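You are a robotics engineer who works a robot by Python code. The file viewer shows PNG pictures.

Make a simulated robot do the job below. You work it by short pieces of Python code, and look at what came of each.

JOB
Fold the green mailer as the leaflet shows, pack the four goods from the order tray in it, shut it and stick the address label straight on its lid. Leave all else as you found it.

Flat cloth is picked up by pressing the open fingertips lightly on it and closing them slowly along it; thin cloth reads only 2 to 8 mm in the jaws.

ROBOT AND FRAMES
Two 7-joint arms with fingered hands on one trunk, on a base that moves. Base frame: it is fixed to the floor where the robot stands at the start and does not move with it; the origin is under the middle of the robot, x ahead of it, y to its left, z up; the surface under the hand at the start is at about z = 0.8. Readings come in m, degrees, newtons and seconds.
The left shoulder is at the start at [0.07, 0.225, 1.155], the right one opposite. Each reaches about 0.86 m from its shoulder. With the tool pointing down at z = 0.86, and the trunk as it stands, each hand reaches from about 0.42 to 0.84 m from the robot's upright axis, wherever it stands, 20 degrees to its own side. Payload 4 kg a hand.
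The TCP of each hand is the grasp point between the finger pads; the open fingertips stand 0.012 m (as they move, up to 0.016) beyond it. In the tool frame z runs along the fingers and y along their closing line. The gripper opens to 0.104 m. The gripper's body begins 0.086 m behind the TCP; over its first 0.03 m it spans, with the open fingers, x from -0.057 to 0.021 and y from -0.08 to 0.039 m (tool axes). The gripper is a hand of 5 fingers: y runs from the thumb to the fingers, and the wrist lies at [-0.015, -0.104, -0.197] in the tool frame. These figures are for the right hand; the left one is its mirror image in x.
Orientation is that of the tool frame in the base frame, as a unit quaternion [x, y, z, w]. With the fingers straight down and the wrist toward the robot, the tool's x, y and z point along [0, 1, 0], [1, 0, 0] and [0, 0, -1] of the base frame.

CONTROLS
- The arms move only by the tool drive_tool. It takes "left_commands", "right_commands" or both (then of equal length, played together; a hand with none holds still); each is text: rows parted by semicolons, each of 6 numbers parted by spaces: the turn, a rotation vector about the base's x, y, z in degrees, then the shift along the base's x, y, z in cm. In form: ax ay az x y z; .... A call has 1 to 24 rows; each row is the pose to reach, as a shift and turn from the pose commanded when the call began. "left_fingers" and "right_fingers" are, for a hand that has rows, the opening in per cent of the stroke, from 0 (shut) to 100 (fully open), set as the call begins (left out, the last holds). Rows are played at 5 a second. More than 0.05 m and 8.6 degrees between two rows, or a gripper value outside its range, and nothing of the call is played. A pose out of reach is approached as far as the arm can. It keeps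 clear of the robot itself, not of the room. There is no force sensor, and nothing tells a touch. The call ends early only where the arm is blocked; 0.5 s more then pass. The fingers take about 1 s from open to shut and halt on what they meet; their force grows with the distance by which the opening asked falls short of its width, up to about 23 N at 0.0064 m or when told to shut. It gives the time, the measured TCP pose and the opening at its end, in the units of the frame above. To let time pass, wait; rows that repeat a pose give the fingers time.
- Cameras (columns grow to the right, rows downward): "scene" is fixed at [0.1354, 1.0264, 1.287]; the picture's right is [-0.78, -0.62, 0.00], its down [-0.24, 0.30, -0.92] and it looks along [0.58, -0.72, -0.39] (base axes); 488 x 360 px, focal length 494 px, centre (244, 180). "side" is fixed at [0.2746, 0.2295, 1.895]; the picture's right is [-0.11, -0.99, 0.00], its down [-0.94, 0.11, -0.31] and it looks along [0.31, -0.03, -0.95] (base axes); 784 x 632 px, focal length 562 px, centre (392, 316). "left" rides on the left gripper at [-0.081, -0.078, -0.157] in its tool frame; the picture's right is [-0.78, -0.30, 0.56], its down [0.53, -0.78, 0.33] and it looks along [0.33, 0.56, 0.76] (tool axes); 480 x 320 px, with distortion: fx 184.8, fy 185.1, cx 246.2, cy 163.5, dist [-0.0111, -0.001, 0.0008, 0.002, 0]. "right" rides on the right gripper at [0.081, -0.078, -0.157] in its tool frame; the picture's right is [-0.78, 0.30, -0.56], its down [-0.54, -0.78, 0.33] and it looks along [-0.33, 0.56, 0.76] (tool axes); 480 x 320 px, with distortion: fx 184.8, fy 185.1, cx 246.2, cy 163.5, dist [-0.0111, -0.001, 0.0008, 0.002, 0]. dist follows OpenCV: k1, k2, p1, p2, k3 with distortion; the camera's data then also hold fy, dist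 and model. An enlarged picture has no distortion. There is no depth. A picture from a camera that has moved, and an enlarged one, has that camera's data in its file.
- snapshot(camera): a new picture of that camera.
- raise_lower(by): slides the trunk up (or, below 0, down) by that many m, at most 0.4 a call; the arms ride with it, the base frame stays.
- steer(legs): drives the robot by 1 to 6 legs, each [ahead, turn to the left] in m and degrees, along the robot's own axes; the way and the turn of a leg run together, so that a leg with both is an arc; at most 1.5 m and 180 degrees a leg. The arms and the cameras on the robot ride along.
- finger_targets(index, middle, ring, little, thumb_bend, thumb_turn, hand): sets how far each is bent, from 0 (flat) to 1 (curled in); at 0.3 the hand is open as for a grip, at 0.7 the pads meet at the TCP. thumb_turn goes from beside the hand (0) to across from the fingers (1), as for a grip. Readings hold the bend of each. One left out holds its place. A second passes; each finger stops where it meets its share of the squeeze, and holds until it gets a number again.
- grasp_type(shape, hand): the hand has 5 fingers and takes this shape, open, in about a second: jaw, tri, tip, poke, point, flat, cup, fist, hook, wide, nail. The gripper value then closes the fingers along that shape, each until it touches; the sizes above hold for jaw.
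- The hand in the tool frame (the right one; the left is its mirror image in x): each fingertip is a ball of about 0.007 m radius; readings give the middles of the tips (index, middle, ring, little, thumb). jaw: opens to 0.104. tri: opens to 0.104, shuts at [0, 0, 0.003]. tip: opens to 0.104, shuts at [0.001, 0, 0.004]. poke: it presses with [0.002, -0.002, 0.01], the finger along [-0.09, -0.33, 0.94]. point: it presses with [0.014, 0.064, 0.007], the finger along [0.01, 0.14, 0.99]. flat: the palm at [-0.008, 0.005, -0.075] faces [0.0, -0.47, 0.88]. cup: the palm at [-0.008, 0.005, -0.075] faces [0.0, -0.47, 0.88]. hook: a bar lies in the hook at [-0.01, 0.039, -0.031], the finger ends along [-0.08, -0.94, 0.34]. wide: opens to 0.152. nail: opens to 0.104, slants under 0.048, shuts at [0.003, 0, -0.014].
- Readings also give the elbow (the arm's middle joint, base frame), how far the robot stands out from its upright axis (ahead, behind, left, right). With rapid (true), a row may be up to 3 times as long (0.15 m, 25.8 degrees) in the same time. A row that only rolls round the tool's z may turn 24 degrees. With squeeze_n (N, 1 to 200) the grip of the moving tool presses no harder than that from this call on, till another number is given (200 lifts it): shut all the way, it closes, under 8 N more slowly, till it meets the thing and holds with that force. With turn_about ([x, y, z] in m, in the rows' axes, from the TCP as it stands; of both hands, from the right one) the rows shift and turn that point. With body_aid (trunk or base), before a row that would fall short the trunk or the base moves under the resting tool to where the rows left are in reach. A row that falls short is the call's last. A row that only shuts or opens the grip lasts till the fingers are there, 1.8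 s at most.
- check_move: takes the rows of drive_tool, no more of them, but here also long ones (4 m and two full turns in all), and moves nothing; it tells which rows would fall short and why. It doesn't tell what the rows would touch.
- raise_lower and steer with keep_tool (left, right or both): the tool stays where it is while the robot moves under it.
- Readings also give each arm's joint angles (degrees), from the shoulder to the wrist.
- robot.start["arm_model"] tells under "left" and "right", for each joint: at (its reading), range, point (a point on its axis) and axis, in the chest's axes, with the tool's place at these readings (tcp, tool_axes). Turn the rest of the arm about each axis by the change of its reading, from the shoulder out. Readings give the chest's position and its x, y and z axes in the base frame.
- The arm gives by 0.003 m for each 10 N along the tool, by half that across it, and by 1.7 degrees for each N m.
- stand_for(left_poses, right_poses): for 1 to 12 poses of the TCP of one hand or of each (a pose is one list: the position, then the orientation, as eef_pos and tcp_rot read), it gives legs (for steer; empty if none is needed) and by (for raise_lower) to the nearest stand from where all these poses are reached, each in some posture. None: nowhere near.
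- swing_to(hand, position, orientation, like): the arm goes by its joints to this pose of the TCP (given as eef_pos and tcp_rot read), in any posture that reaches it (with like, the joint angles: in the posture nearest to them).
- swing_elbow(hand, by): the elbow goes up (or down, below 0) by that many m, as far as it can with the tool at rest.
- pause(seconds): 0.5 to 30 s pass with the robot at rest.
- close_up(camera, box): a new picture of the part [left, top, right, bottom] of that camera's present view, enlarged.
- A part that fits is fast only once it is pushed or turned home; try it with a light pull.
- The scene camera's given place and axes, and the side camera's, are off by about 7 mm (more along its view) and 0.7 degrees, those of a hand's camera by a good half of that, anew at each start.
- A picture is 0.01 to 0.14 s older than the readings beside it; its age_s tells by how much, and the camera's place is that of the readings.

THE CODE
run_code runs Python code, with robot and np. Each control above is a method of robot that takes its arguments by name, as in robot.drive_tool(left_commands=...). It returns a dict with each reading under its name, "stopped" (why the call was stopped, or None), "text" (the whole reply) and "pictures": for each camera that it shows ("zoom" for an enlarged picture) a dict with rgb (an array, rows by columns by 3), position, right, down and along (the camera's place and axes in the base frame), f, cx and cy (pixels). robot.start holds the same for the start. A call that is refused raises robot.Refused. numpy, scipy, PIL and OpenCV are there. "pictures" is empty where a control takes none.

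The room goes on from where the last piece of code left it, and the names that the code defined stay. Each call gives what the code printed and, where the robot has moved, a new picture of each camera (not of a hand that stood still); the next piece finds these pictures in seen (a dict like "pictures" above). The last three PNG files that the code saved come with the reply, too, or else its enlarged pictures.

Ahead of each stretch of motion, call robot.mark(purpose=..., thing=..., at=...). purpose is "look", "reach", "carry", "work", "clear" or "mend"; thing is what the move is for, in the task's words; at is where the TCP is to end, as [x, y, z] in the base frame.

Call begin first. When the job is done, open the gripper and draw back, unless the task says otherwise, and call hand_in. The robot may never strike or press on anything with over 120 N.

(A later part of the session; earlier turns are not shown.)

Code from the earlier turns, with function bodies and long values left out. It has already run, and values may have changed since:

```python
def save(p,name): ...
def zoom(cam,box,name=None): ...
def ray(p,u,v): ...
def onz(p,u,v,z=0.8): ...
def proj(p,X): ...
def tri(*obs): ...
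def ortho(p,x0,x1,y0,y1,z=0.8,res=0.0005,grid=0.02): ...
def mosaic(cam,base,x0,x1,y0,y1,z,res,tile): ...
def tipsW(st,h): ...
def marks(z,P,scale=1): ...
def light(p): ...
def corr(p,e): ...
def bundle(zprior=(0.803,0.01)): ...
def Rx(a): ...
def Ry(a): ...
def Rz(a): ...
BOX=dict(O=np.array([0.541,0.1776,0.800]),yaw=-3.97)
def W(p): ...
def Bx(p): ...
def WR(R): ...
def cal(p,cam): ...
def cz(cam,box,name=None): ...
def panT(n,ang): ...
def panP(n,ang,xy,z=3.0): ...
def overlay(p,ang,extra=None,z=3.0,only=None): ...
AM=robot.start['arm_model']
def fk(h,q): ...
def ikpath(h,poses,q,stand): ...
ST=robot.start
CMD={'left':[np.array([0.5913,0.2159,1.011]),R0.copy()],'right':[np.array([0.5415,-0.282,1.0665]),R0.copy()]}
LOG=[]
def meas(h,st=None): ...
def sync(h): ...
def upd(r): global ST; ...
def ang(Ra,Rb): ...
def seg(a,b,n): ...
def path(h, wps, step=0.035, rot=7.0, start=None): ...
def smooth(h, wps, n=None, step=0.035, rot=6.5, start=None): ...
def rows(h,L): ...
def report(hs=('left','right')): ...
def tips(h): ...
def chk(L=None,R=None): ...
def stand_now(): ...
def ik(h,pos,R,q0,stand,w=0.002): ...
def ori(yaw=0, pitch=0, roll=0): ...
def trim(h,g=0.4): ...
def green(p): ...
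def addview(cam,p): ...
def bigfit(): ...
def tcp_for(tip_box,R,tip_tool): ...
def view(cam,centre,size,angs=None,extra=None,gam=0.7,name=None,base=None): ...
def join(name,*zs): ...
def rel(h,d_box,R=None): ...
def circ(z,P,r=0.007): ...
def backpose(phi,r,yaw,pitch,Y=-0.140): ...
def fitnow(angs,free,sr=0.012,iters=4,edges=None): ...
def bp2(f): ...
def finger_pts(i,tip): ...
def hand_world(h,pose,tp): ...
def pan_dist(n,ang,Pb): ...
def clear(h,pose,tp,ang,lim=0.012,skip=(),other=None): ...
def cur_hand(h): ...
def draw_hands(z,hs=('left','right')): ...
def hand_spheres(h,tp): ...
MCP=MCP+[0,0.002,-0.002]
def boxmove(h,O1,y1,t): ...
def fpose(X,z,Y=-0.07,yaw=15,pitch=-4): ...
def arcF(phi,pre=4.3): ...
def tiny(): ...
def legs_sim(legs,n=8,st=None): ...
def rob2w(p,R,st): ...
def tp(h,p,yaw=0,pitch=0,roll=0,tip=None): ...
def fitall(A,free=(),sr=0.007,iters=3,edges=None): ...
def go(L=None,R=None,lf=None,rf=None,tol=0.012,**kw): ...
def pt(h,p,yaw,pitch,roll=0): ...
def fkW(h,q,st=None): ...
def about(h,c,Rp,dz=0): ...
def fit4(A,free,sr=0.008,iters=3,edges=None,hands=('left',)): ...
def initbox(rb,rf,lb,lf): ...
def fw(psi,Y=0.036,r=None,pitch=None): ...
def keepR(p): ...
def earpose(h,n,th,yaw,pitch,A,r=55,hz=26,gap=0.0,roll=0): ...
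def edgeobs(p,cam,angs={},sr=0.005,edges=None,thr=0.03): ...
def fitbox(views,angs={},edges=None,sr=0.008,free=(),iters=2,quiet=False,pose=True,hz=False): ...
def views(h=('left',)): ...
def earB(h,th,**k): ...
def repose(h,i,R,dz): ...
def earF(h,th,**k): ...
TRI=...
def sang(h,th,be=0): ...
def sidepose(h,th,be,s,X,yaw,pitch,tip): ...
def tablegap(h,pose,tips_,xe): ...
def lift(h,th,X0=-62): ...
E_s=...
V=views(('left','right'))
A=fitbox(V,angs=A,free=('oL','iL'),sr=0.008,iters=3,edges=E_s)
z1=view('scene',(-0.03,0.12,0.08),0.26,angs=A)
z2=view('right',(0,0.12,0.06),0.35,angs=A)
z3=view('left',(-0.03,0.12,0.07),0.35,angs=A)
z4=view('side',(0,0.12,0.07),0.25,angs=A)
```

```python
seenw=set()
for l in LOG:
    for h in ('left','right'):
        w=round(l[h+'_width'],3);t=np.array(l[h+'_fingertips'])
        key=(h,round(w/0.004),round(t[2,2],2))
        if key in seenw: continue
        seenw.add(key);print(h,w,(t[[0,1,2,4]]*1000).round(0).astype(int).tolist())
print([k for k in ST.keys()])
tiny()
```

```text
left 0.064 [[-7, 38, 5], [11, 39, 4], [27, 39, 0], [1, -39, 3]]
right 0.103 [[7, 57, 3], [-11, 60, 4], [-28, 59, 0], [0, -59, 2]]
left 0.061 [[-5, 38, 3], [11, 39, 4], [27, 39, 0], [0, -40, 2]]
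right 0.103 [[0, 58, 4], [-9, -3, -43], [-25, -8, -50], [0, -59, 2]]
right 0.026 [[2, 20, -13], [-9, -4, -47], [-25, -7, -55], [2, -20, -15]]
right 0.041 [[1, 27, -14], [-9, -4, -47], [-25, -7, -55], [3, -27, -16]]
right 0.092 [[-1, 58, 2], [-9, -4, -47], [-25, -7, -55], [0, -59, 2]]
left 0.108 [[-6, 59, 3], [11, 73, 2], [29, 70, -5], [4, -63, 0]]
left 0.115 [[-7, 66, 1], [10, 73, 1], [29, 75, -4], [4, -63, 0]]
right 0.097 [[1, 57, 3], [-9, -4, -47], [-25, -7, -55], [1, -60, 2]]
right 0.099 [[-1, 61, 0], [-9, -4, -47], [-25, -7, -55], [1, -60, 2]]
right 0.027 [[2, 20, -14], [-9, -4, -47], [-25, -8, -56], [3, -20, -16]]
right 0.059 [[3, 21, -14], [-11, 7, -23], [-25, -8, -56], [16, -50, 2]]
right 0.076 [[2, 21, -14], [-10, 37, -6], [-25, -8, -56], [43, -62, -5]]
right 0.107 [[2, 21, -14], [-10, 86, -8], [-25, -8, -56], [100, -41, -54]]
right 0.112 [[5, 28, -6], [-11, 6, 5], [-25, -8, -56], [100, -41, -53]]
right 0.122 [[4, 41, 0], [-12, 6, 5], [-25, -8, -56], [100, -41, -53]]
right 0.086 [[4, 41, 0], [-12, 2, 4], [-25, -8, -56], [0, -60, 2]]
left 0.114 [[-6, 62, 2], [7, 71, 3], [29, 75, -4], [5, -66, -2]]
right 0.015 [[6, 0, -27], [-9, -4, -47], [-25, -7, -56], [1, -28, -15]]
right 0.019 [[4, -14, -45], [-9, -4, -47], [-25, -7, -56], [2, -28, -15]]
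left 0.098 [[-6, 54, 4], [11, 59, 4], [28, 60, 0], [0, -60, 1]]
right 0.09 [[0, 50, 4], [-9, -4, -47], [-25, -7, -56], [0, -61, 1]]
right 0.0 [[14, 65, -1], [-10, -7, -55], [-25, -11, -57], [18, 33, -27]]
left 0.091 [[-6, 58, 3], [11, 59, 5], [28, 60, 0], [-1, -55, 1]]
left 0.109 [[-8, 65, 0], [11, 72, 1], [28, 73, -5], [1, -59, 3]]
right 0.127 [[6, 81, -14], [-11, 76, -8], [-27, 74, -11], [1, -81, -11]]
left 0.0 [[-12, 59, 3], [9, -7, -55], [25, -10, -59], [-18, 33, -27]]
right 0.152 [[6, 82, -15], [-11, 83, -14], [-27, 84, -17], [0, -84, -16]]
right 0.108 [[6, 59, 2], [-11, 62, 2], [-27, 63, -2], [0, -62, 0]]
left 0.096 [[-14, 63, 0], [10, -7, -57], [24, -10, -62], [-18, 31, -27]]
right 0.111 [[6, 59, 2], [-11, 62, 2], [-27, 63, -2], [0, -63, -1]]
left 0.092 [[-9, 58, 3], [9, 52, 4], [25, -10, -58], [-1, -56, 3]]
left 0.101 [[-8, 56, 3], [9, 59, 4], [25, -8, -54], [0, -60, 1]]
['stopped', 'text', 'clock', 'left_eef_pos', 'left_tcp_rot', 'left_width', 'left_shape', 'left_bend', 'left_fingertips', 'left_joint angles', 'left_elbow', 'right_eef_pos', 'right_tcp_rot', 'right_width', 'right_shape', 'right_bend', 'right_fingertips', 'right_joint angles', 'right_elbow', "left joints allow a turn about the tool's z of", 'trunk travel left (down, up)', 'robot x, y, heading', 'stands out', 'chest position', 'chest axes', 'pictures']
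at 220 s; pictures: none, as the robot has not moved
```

```python
def tri_at(h,pc):
    t=TRI[h].copy();y=0.007+0.052*pc/100
    t[0,1]=t[1,1]=y;t[4,1]=-y-0.0005;t[:2,2]=0.004;t[4,2]=0.003
    if pc<100:
        sg=1 if h=='right' else -1
    return t
def rollpose(h,u,z,pitch,pc,X=-0.015,yaw=88):
    sg=1 if h=='left' else -1
    t=tri_at(h,pc);return tp(h,(X,sg*u/1e3,z/1e3),yaw,pitch,0,tip=(t[0]+t[1])/2)
def beta_of(u,z,th=90):
    # panel angle that a ball at (u,z) mm gives
    best=None
    for be in np.arange(0,185,0.5):
        R,t=panT('iL',sang('left',th,be));q=(np.array([0,u/1e3,z/1e3])-t)@R
        if q[2]<-0.0068: return be,q[1]*1e3-197.5
    return 185,0
RP=[(80,111,45,48),(72,99,32,48),(67,87,20,48),(65.5,75,15,48),(65.5,63,12,48),(64.5,52,3,48),(64,41,-8,48),(83.5,32,-14,30),(102,26,-18,12)]
oth=cur_hand('right')
for u,z,pi,pc in RP:
    be,s=beta_of(u,z);AA=dict(A);AA.update(sang('left',90,be));P=rollpose('left',u,z,pi,pc);t=tri_at('left',pc)
    print((u,z,pi,pc),'be',be,'s %.0f'%s,'thumb',(Bx(P[0]+P[1]@t[4])*1e3).round(0),clear('left',P,t,AA,lim=0.012,other=oth))
L=path('left',[rollpose('left',*x) for x in RP],step=0.02)
print(len(L));chk(L=L)
for o in ikpath('left',L[::2]+[L[-1]],ST['left_joint angles'],stand_now()): print(o)
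print(AM['left']['range'])
tiny()
```

```text
(80, 111, 45, 48) be 63.0 s 44 thumb [-17. 126.  66.] oL/t4:-1 iL/t0:0 iL/t1:0 eFL/t4:3 sL/t4:7
(72, 99, 32, 48) be 80.0 s 44 thumb [-17. 127.  66.] oL/t4:-1 iL/t0:0 iL/t1:0 eFL/t4:4 sL/t4:8 HAND:f1/t1:50
(67, 87, 20, 48) be 95.0 s 45 thumb [-18. 128.  66.] iL/t1:0 oL/t4:0 iL/t0:0 eFL/t4:4 sL/t4:8 HAND:f1/t1:39
(65.5, 75, 15, 48) be 109.0 s 46 thumb [-18. 128.  59.] oL/t4:0 iL/t1:0 iL/t0:0 eFL/t4:4 oL/f4:11 HAND:f1/t1:32
(65.5, 63, 12, 48) be 121.5 s 49 thumb [-18. 129.  51.] iL/t1:0 iL/t0:0 oL/t4:1 eFL/t4:5 iL/f2:10 sL/f2:10 sL/t2:10
(64.5, 52, 3, 48) be 130.5 s 54 thumb [-18. 129.  50.] iL/t1:-0 iL/t0:0 oL/t4:1 eFL/t4:5 iL/f2:8 iL/t2:8 sL/f2:8
(64, 41, -8, 48) be 138.0 s 60 thumb [-18. 128.  51.] oL/t4:-0 iL/t1:0 iL/t0:1 oL/f4:3 eFL/t4:4 sL/f4:4 eFL/f4:9
(83.5, 32, -14, 30) be 159.5 s 53 thumb [-17. 128.  44.] oL/t4:-0 iL/t1:0 iL/t0:1 oL/f4:1 iL/f2:1 iL/t2:1 sL/f4:2
(102, 26, -18, 12) be 180.5 s 51 thumb [-16. 127.  35.] iL/f2:-7 iL/t2:-7 sL/f2:-4 sL/t2:-4 oL/f4:-3 iL/f3:-1 iL/t3:-1
16
every row is in reach
left fingertips at the last pose, as now bent (base frame): [[0.393, 0.271, 0.815], [0.41, 0.266, 0.815], [0.427, 0.31, 0.89], [0.439, 0.309, 0.898], [0.404, 0.379, 0.853]]
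(array([ 30.,  33., -15.,  73., 120., -85., -82.]), np.float64(0.0), array([0.11, 0.6 , 0.92]), 30)
(array([ 30.,  31., -17.,  76., 117., -83., -80.]), np.float64(0.0), array([0.11, 0.59, 0.92]), 32)
(array([ 33.,  33., -24.,  80., 113., -79., -75.]), np.float64(0.0), array([0.12, 0.59, 0.93]), 36)
(array([ 40.,  38., -35.,  85., 108., -74., -67.]), np.float64(0.0), array([0.14, 0.61, 0.96]), 41)
(array([ 48.,  41., -47.,  87., 103., -71., -61.]), np.float64(0.0), array([0.16, 0.62, 0.99]), 44)
(array([ 54.,  41., -56.,  88.,  99., -69., -56.]), np.float64(0.0), array([0.17, 0.62, 1.01]), 46)
(array([ 62.,  40., -67.,  89.,  94., -69., -49.]), np.float64(0.0), array([0.19, 0.61, 1.04]), 46)
(array([ 70.,  38., -77.,  88.,  89., -72., -42.]), np.float64(0.0), array([0.21, 0.6 , 1.07]), 43)
(array([ 72.,  37., -81.,  88.,  88., -73., -41.]), np.float64(0.0), array([0.22, 0.6 , 1.07]), 42)
[[-66.0, 170.0], [-23.0, 147.0], [-147.0, 147.0], [2.0, 144.0], [-164.0, 164.0], [-115.0, 115.0], [-172.0, 172.0]]
at 220 s; pictures: scene, side
```

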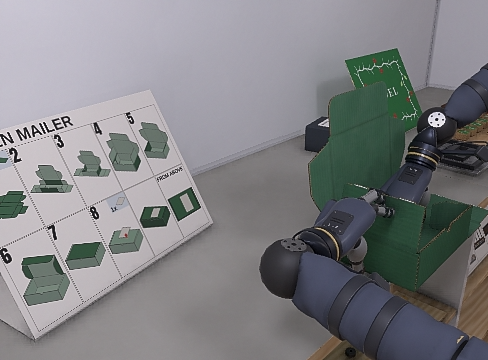

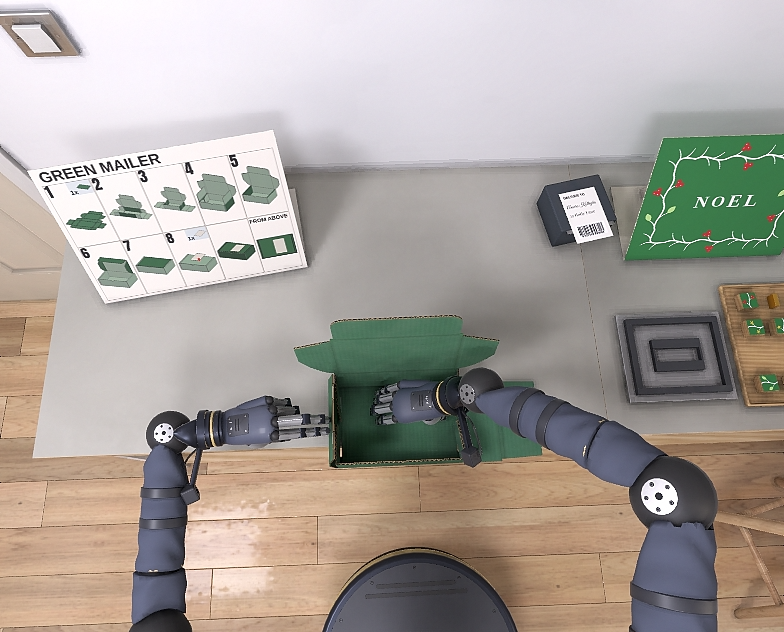

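```python
robot.mark(purpose='work',thing='left inner side panel',at=[float(x) for x in rollpose('left',64,41,-8,48)[0]])
L=path('left',[(*rollpose('left',80.5,111,45,48),0.016)]+[rollpose('left',*x) for x in RP[1:3]],step=0.02)
ok=go(L=L,lf=48)
report();print(tips('left'))
A.update(sang('left',90,92))
A=fitbox(views(('left','right')),angs=A,free=('oL','iL'),sr=0.008,iters=3,edges=E_s)
z1=view('scene',(-0.03,0.10,0.08),0.26)
z2=view('right',(0,0.12,0.06),0.35)
z3=view('left',(-0.03,0.12,0.07),0.35)
join('a.png',z1,z2,z3)
z4=view('side',(0,0.08,0.07),0.3)
join('b.png',z4)
```

```text
left tcp(box) [-16.7  98.3  81.2] err mm [-0.3 -0.1  1.4] deg [-0.  0.  0.] w 0.0512 q [ 41  36 -34  86 100 -77 -62] el [0.15 0.6  0.96]
right tcp(box) [  8.9 -22.   11.5] err mm [ 1.  -0.   7.6] deg [-0.1 -0.5 -0.1] w 0.11 q [  98   13 -134   75  -19   29  104] el [ 0.24 -0.1   1.19]
t 221.9 chest z 1.1565
[[-24.5  65.7  88.3]
 [ -6.4  67.4  89.1]
 [  7.8 125.3 131.4]
 [ 18.8 129.  137.3]
 [-18.4 128.3  67.6]]
box [0.4096 0.2031 0.8005] -3.09 n [37, 43, 28, 29, 54, 27, 54, 25, 14, 1] med 0.82 oL=89.9(22) iL=45.4(35)
at 222 s; pictures: scene, left, side, a.png, b.png
```

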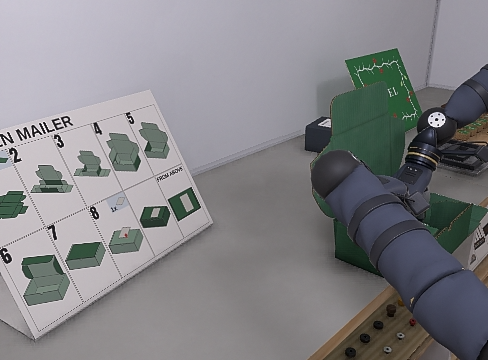

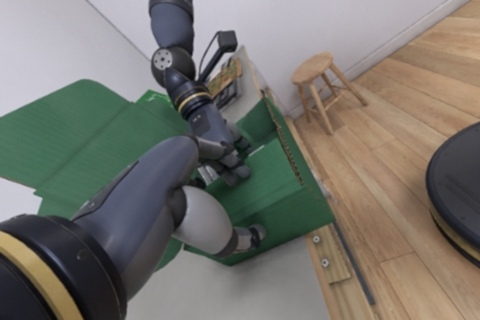

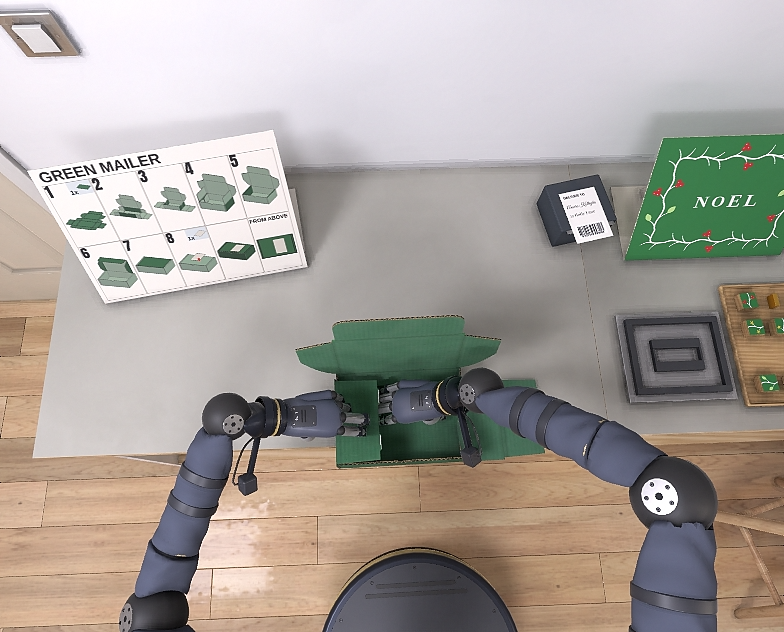

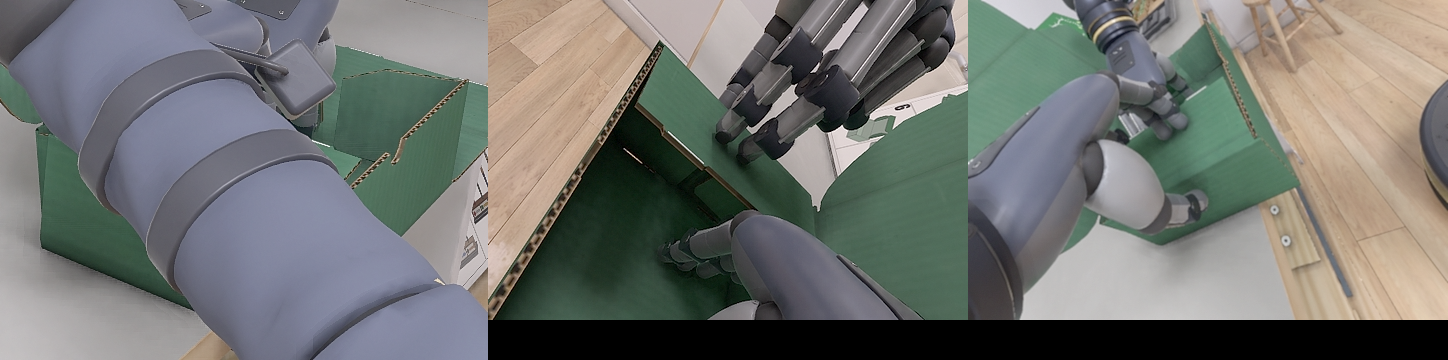

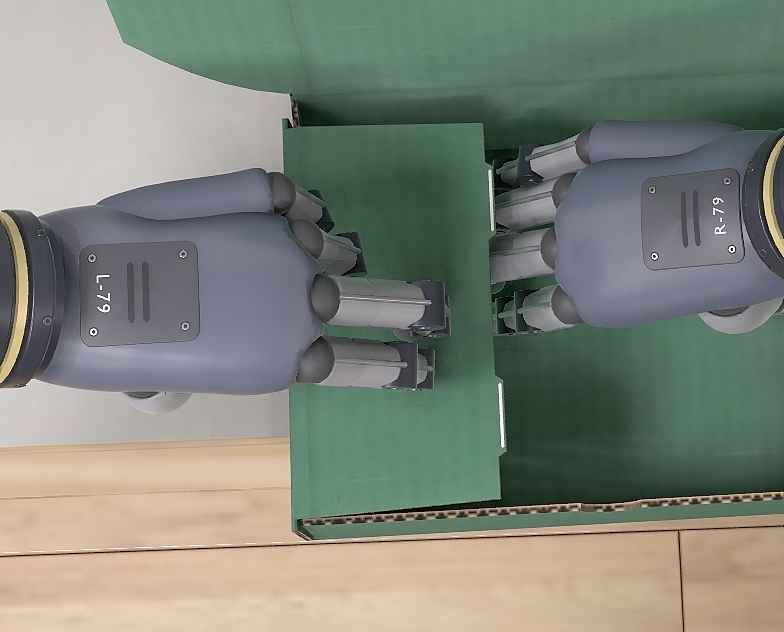

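```python
V=views(('left','right'))
A=fitbox(V,angs=A,free=('oL','iL','B','F','lid','oR'),sr=0.006,iters=3,edges=E_s)
print(tips('left'));print(tips('right'))
for be in (105,112,120,128,135,150):
    AA=dict(A);AA.update(sang('left',90,be))
    print(be,clear('right',meas('right'),ST['right_fingertips'],AA,lim=0.012,skip=('floor',)))
z2=view('right',(0,0.12,0.06),0.3,angs=A)
z3=view('left',(-0.03,0.12,0.07),0.3,angs=A)
z4=view('side',(0,0.08,0.07),0.3,angs=A)
join('a.png',z2,z3);join('b.png',z4)
```

```text
box [0.4089 0.2032 0.8005] -3.04 n [37, 43, 27, 31, 53, 28, 57, 24, 15, 8] med 0.41 oL=90.5(20) iL=44.2(34) B=81.6(0) F=94.5(89) lid=0.0(0) oR=0.4(12) 
[[-23.   70.5  88.3]
 [ -4.8  72.   89.1]
 [ 10.1 129.7 131.4]
 [ 21.2 133.3 137.3]
 [-16.  133.   67.6]]
[[  5.4  41.3   9.7]
 [ 22.   42.8  11.1]
 [ 38.6  44.5  14.6]
 [ 53.7  40.8  34. ]
 [  8.3 -77.9   9.9]]
105 iL/f1:3 iL/f3:12 iL/t3:12
112 iL/f1:-0 iL/f3:9 iL/t3:9 iL/f2:12
120 iL/f1:2 iL/t3:7 iL/t1:10 iL/f3:10 iL/f2:11 iL/t2:12
128 iL/f1:5 iL/t1:6 iL/t3:7 iL/f2:11 iL/t2:11
135 iL/f1:8 iL/t1:8 iL/t3:12
150
at 222 s; pictures: a.png, b.png
```

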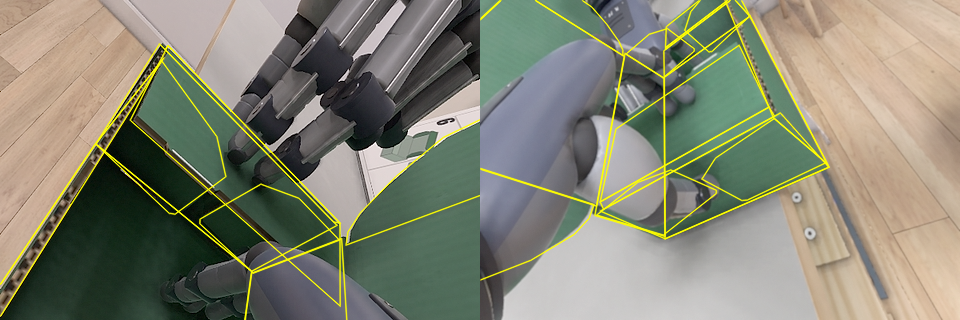

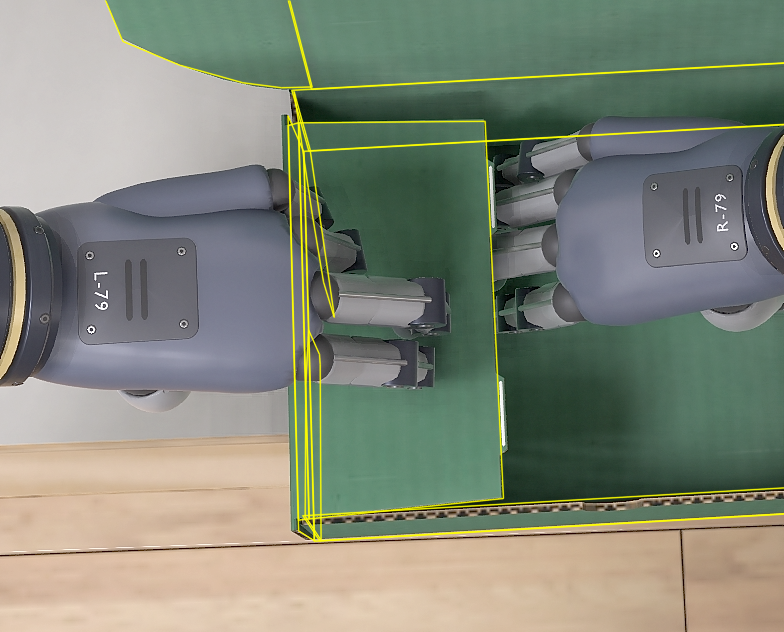

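```python
RP=[(67,85,19,48),(65.5,75,15,48),(65.5,63,12,48),(64.5,52,3,48),(64,42,-7,48)]
L=path('left',[rollpose('left',*x) for x in RP],step=0.02)
ok=go(L=L,R=[tuple(CMD['right'])],rf=62)
report();print(tips('left'));print(tips('right'))
A.update(sang('left',90,137))
A=fitbox(views(('left','right')),angs=A,free=('oL','iL','F'),sr=0.008,iters=3,edges=E_s)
z2=view('right',(0,0.10,0.04),0.3,gam=0.55)
z3=view('left',(-0.03,0.11,0.05),0.3,gam=0.55)
join('a.png',z2,z3)
z4=view('side',(0,0.08,0.07),0.3)
join('b.png',z4)
```

```text
left tcp(box) [-17.6  94.7  51.4] err mm [-1.3 -0.5  1.5] deg [-0.2  0.   0.4] w 0.05 q [ 52  32 -49  90  78 -84 -44] el [0.19 0.58 0.99]
right tcp(box) [  8.9 -16.5  14. ] err mm [ 0.6  1.2 10.1] deg [-0.8 -0.5 -0. ] w 0.0933 q [  99   12 -134   75  -19   29  105] el [ 0.24 -0.1   1.19]
t 224.2 chest z 1.1565
[[-25.5  63.1  44.3]
 [ -7.5  63.4  43.6]
 [  7.8  96.9 107.4]
 [ 18.9  97.2 114.7]
 [-19.5 127.6  52.8]]
[[  4.1  35.1   8.9]
 [ 22.   34.4  10.4]
 [ 37.3  37.4  13.9]
 [ 53.3  36.   31.3]
 [  8.2 -65.2   9.7]]
box [0.4064 0.2026 0.8005] -2.46 n [22, 20, 14, 23, 44, 24, 49, 19, 7, 8] med 0.47 oL=87.1(12) iL=70.7(6) F=96.2(71)
at 224 s; pictures: scene, right, left, side, a.png, b.png
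```

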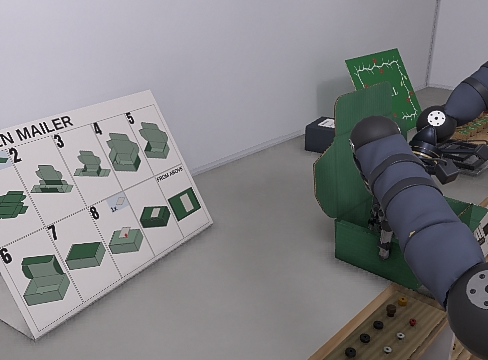

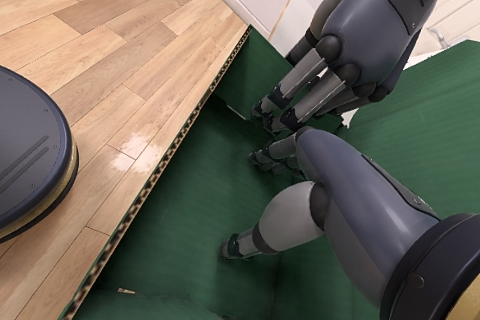

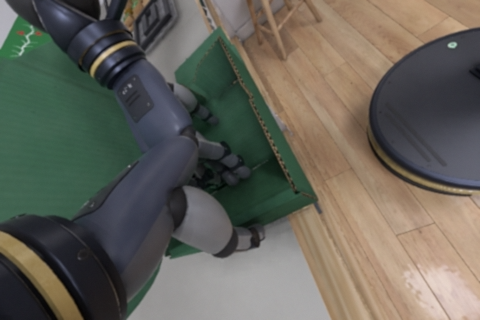

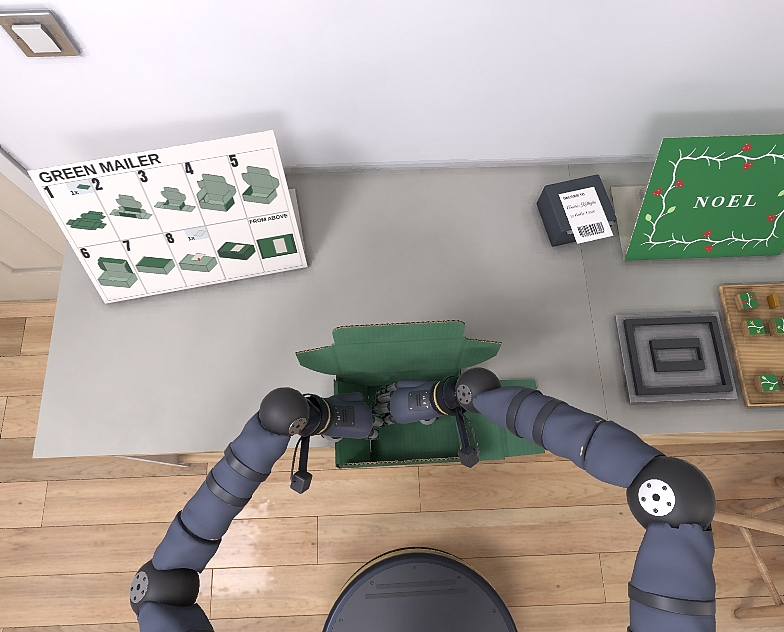

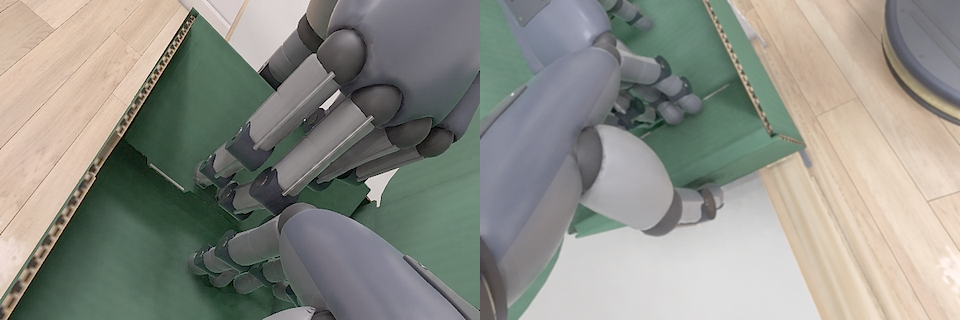

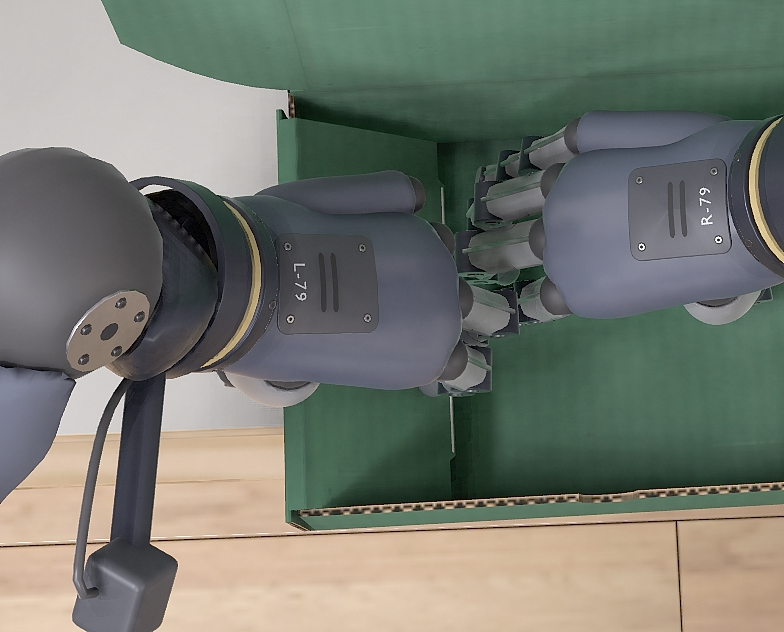

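```python
robot.mark(purpose='work',thing='left inner side panel tabs',at=[float(x) for x in rollpose('left',102,35,-15,12)[0]])
ok=go(L=[rollpose('left',83.5,37,-12,30,X=-0.012)],lf=30)
print(tips('left'),ST['left_width'])
ok=go(L=[rollpose('left',102,35,-15,12,X=-0.011)]*3,lf=0)
report();print(tips('left'));print(tips('right'))
A.update(sang('left',90,178))
A=fitbox(views(('left','right')),angs=A,free=('oL','F'),sr=0.006,iters=3,edges=E_s)
z2=view('right',(-0.01,0.11,0.02),0.2,gam=0.5)
z3=view('left',(-0.03,0.11,0.05),0.25,gam=0.55)
join('a.png',z2,z3)
z4=view('side',(0,0.08,0.05),0.3,gam=0.55)
join('b.png',z4)
```

```text
[[-20.2  74.5  36.8]
 [ -2.5  72.7  36.6]
 [ 13.  100.2 102.4]
 [ 24.1  99.8 109.7]
 [-14.2 130.4  49.6]] 0.0434
left tcp(box) [-11.9 110.6  43.5] err mm [-0.4 -3.2  1.2] deg [-0.2 -0.4  0.1] w 0.0344 q [ 54  32 -53  89  74 -88 -42] el [0.19 0.57 0.99]
right tcp(box) [ 11.3 -16.5  14.9] err mm [ 0.6  0.6 11. ] deg [-0.6 -0.4 -0. ] w 0.094 q [  99   12 -134   75  -19   29  105] el [ 0.24 -0.1   1.19]
t 226.1 chest z 1.1566
[[-19.6  86.9  33.3]
 [ -3.4  85.4  32.6]
 [ 13.8 102.9 103.1]
 [ 23.9 103.  109.5]
 [-13.1 128.8  46.5]]
[[  8.2  37.9  11.3]
 [ 24.2  34.6  11.1]
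 [ 40.3  37.1  14.9]
 [ 56.3  35.5  32.2]
 [ 10.2 -66.4  10.8]]
box [0.4055 0.2023 0.8005] -2.22 n [22, 15, 19, 23, 33, 20, 46, 10, 6, 10] med 0.8 oL=92.0(5) F=96.5(64)
at 226 s; pictures: scene, left, side, a.png, b.png
```

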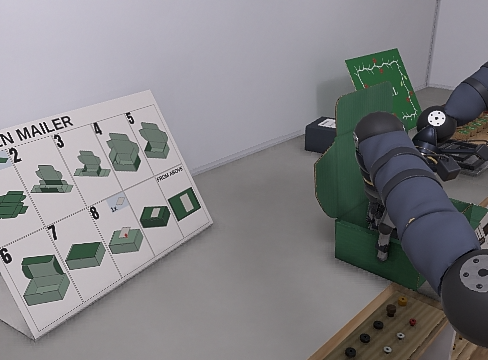

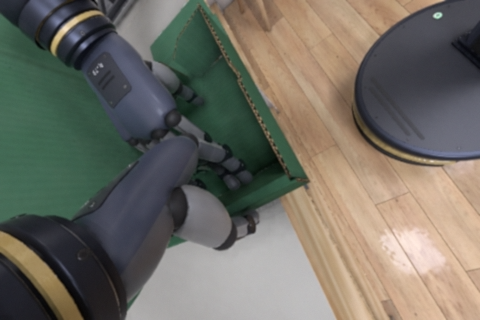

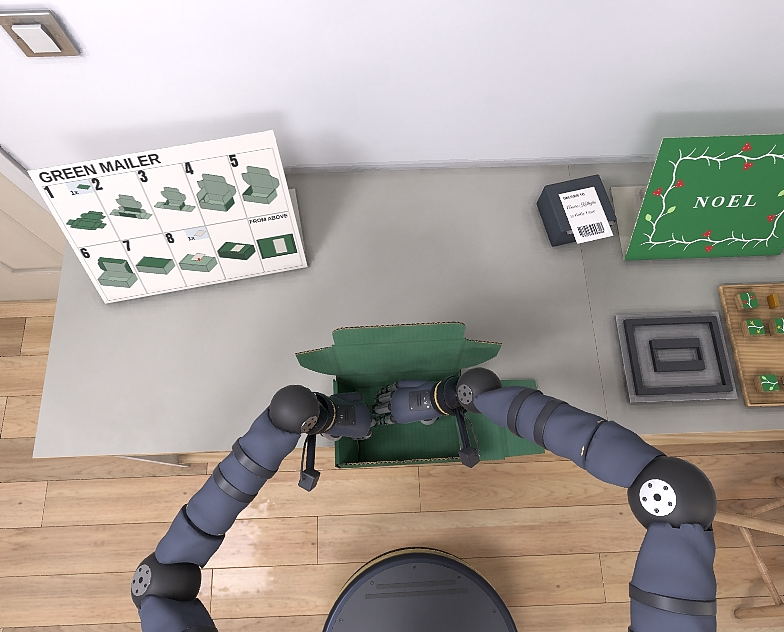

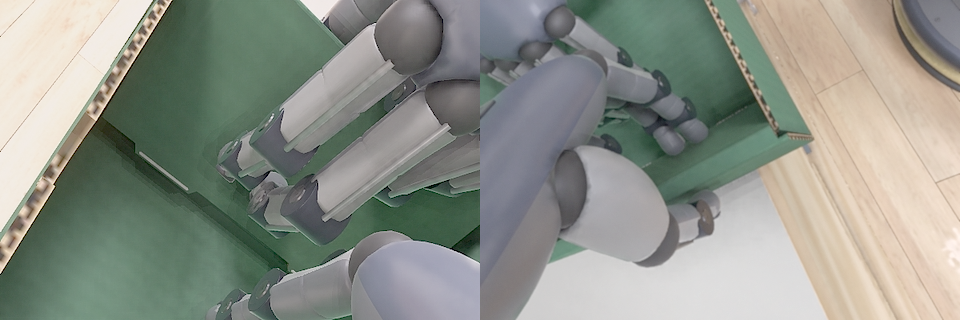

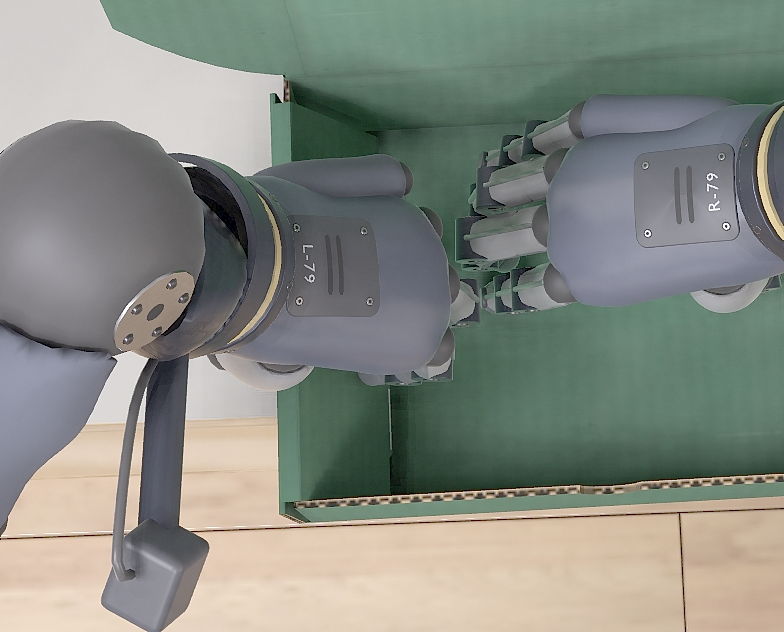

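```python
print(ST['left_bend'],np.round(np.array(ST['left_fingertips'])*1e3))
A.update(sang('left',90,160))
z1=view('side',(-0.06,0.10,0.04),0.12,gam=0.55)
z2=view('side',(0.06,0.10,0.05),0.12,gam=0.55)
join('a.png',z1,z2)
z3=view('left',(-0.07,0.11,0.06),0.12,gam=0.55)
z4=view('right',(-0.05,0.10,0.02),0.12,gam=0.5)
z5=view('scene',(0.0,0.12,0.05),0.2,gam=0.55)
join('b.png',z3,z4,z5)
z6=view('right',(-0.03,0.10,0.04),0.22,gam=0.5,angs=A)
z7=view('left',(-0.03,0.10,0.04),0.25,gam=0.5,angs=A)
z8=view('scene',(0.0,0.12,0.05),0.25,gam=0.55,angs=A)
join('c.png',z6,z7,z8)
```

```text
[0.56, 0.55, 0.97, 0.98, 0.6, 1.0] [[ -9.  25.   4.]
 [  8.  27.   4.]
 [ 26.  -7. -60.]
 [ 36.  -8. -66.]
 [ -0. -18.   2.]]
at 226 s; pictures: a.png, b.png, c.png
```

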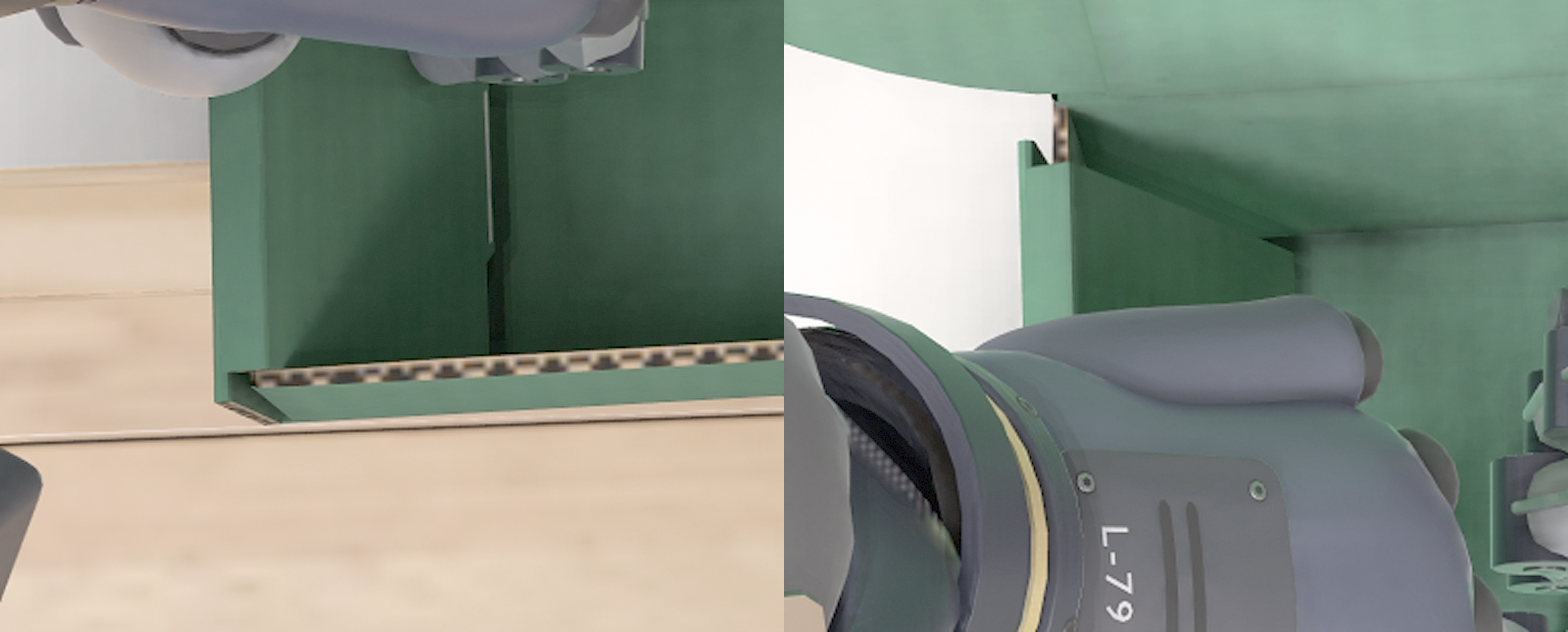

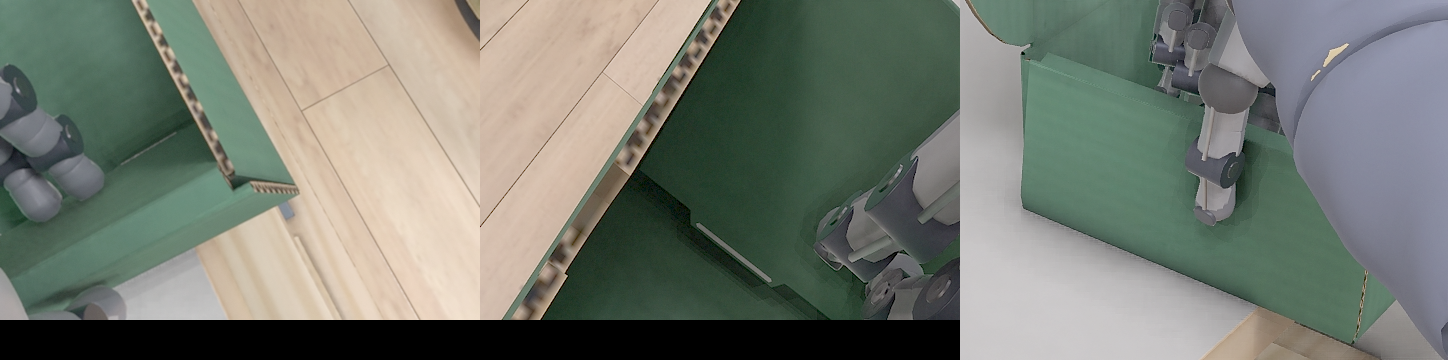

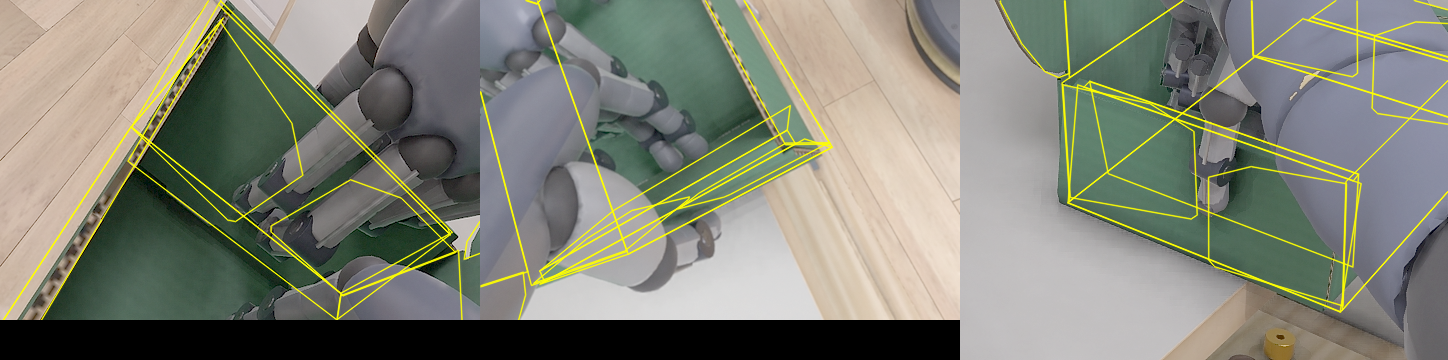

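```python
X,e=tri((z1,490,240),(z4,697-480,225),(z3,190,127));print('ridge front end',(Bx(X)*1e3).round(1),e)
X,e=tri((z1,490,240),(z4,697-480,225));print('ridge front end',(Bx(X)*1e3).round(1),e)
X,e=tri((z1,216,402),(z3,299,193));print('outer wall front top corner',(Bx(X)*1e3).round(1),e)
X,e=tri((z2,1020-784,141),(z5,1030-960,62));print('outer wall back top corner',(Bx(X)*1e3).round(1),e)
print('outer wall bottom back',(Bx(onz(z5,1022-960,207,0.8025))*1e3).round(1),'front',(Bx(onz(z5,1356-960,343,0.8025))*1e3).round(1))
print('side: front bottom',(Bx(onz(z1,276,422,0.8025))*1e3).round(1))
print('back floor edge',(Bx(onz(z2,1310-784,236,0.8035))*1e3).round(1),(Bx(onz(z2,1560-784,221,0.8035))*1e3).round(1))
z=view('side',(0,0,0.0),0.42,gam=0.55,angs=A);join('a.png',z)
```

```text
ridge front end [-48.7  84.4  12.4] [0.0021, 0.0015, 0.0033]
ridge front end [-47.   85.7  11.4] [0.0001, 0.0001]
outer wall front top corner [-74.3 124.6  54.8] [0.0033, 0.0033]
outer wall back top corner [ 83.6 121.2  76. ] [0.0, 0.0]
outer wall bottom back [ 83.4 118.4   2. ] front [-71.3 119.7   2. ]
side: front bottom [-71.9 121.5   2. ]
back floor edge [80.3 82.1  3. ] [79.9 42.   3. ]
at 226 s; pictures: a.png
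```

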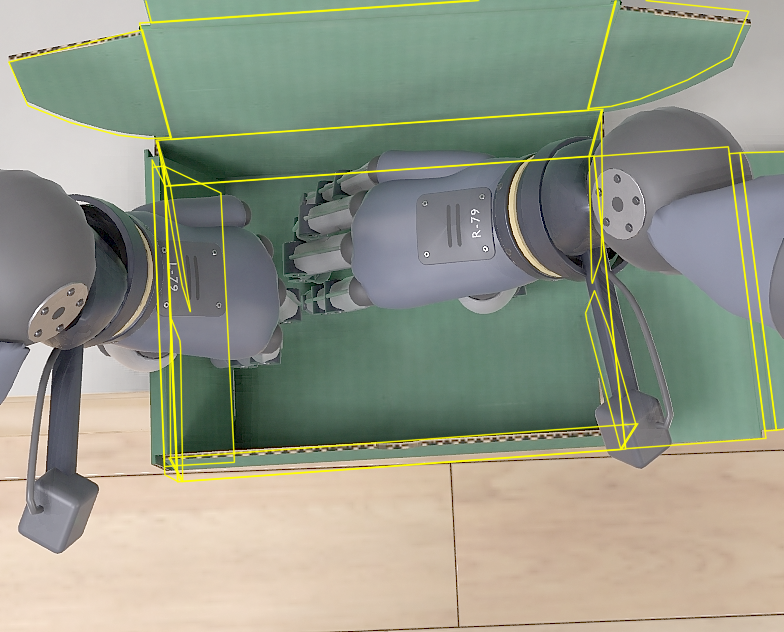

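```python
BOX['O']=W((0.004,0,0));BOX['yaw']=-3.0;A['F']=92.5
upd(robot.pause(seconds=1.0))
report();print(tips('left'));print(ST['left_bend'],np.round(np.array(ST['left_fingertips'])*1e3))
z4=view('right',(-0.05,0.10,0.02),0.14,gam=0.5)
z=view('side',(0,0.06,0.0),0.3,gam=0.55,angs=A);join('a.png',z,z4)
```

```text
left tcp(box) [-16.5 110.9  43.4] err mm [-0.7 -3.   1.1] deg [-0.2 -0.4  0.1] w 0.0322 q [ 54  32 -53  89  74 -88 -42] el [0.19 0.57 0.99]
right tcp(box) [  8.2 -15.9  14.8] err mm [ 0.6  0.7 10.9] deg [-0.6 -0.4 -0. ] w 0.094 q [  99   12 -134   75  -19   29  105] el [ 0.24 -0.1   1.19]
t 227.3 chest z 1.1566
[[-24.2  88.2  33. ]
 [ -6.3  86.7  33. ]
 [  9.3 103.5 103. ]
 [ 19.4 103.7 109.4]
 [-17.8 129.1  46.4]]
[0.56, 0.55, 0.97, 0.98, 0.6, 1.0] [[ -9.  24.   4.]
 [  9.  26.   4.]
 [ 26.  -7. -60.]
 [ 36.  -8. -66.]
 [ -0. -18.   2.]]
at 227 s; pictures: scene, side, a.png
```

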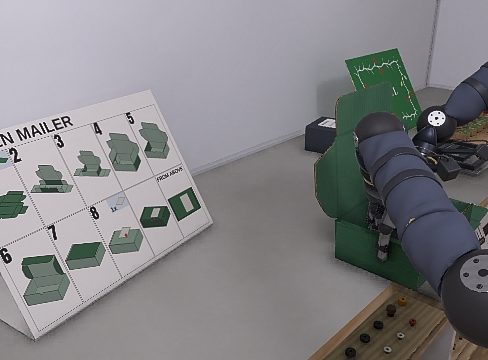

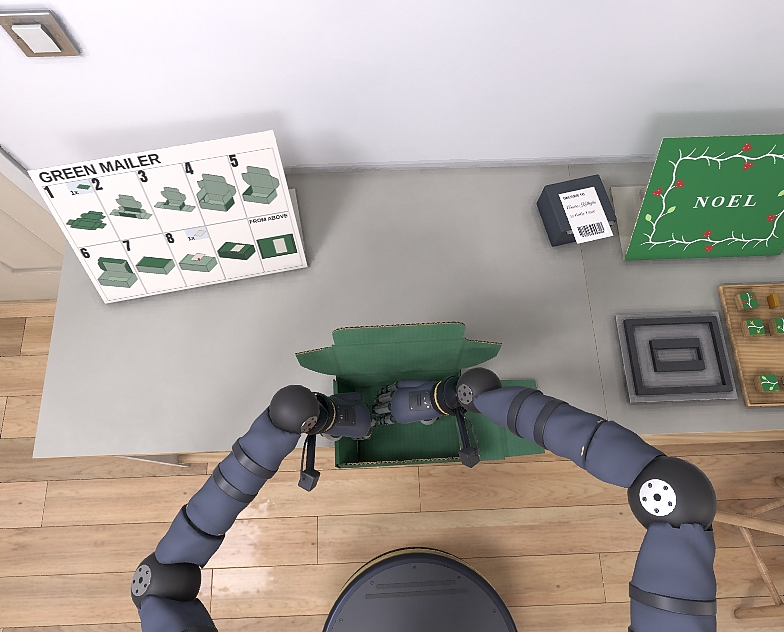

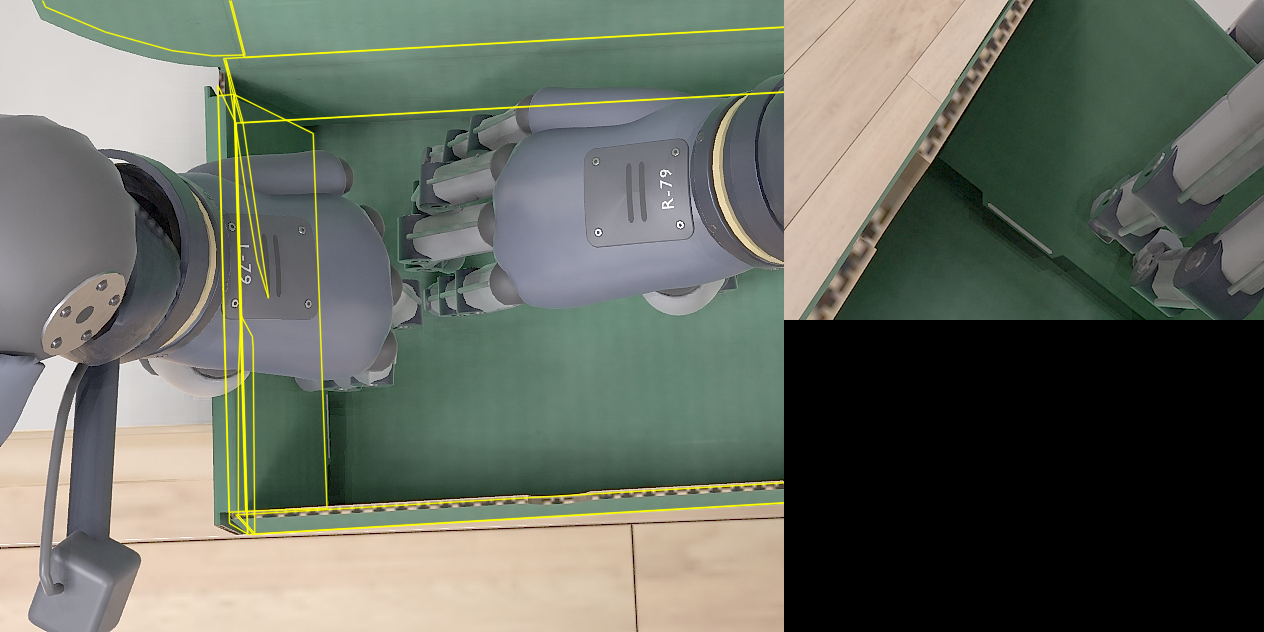

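```python
BOX['O']=W((0,0.0015,0))
upd(robot.finger_targets(index=0.76,middle=0.76,hand='left'))
report();print(tips('left'));print(ST['left_bend'],np.round(np.array(ST['left_fingertips'])*1e3))
z4=view('right',(-0.05,0.10,0.02),0.14,gam=0.5)
z=view('side',(0,0.06,0.0),0.3,gam=0.55);join('a.png',z,z4)
```

```text
left tcp(box) [-15.9 108.8  44.5] err mm [-0.2 -3.7  2.2] deg [-0.2 -0.3 -0. ] w 0.0253 q [ 54  32 -53  89  74 -88 -42] el [0.19 0.57 0.99]
right tcp(box) [  8.2 -17.5  14.9] err mm [ 0.6  0.6 11. ] deg [-0.6 -0.5 -0. ] w 0.0941 q [  99   12 -134   75  -19   29  105] el [ 0.24 -0.1   1.19]
t 228.1 chest z 1.1566
[[-22.5  88.8  33.4]
 [ -3.4  89.   33.1]
 [  9.9 101.3 104. ]
 [ 20.1 101.5 110.4]
 [-17.2 127.   47.5]]
[0.57, 0.56, 0.97, 0.98, 0.6, 1.0] [[ -8.  22.   6.]
 [ 12.  23.   6.]
 [ 26.  -7. -60.]
 [ 36.  -8. -66.]
 [ -0. -18.   2.]]
at 228 s; pictures: scene, left, side, a.png
```

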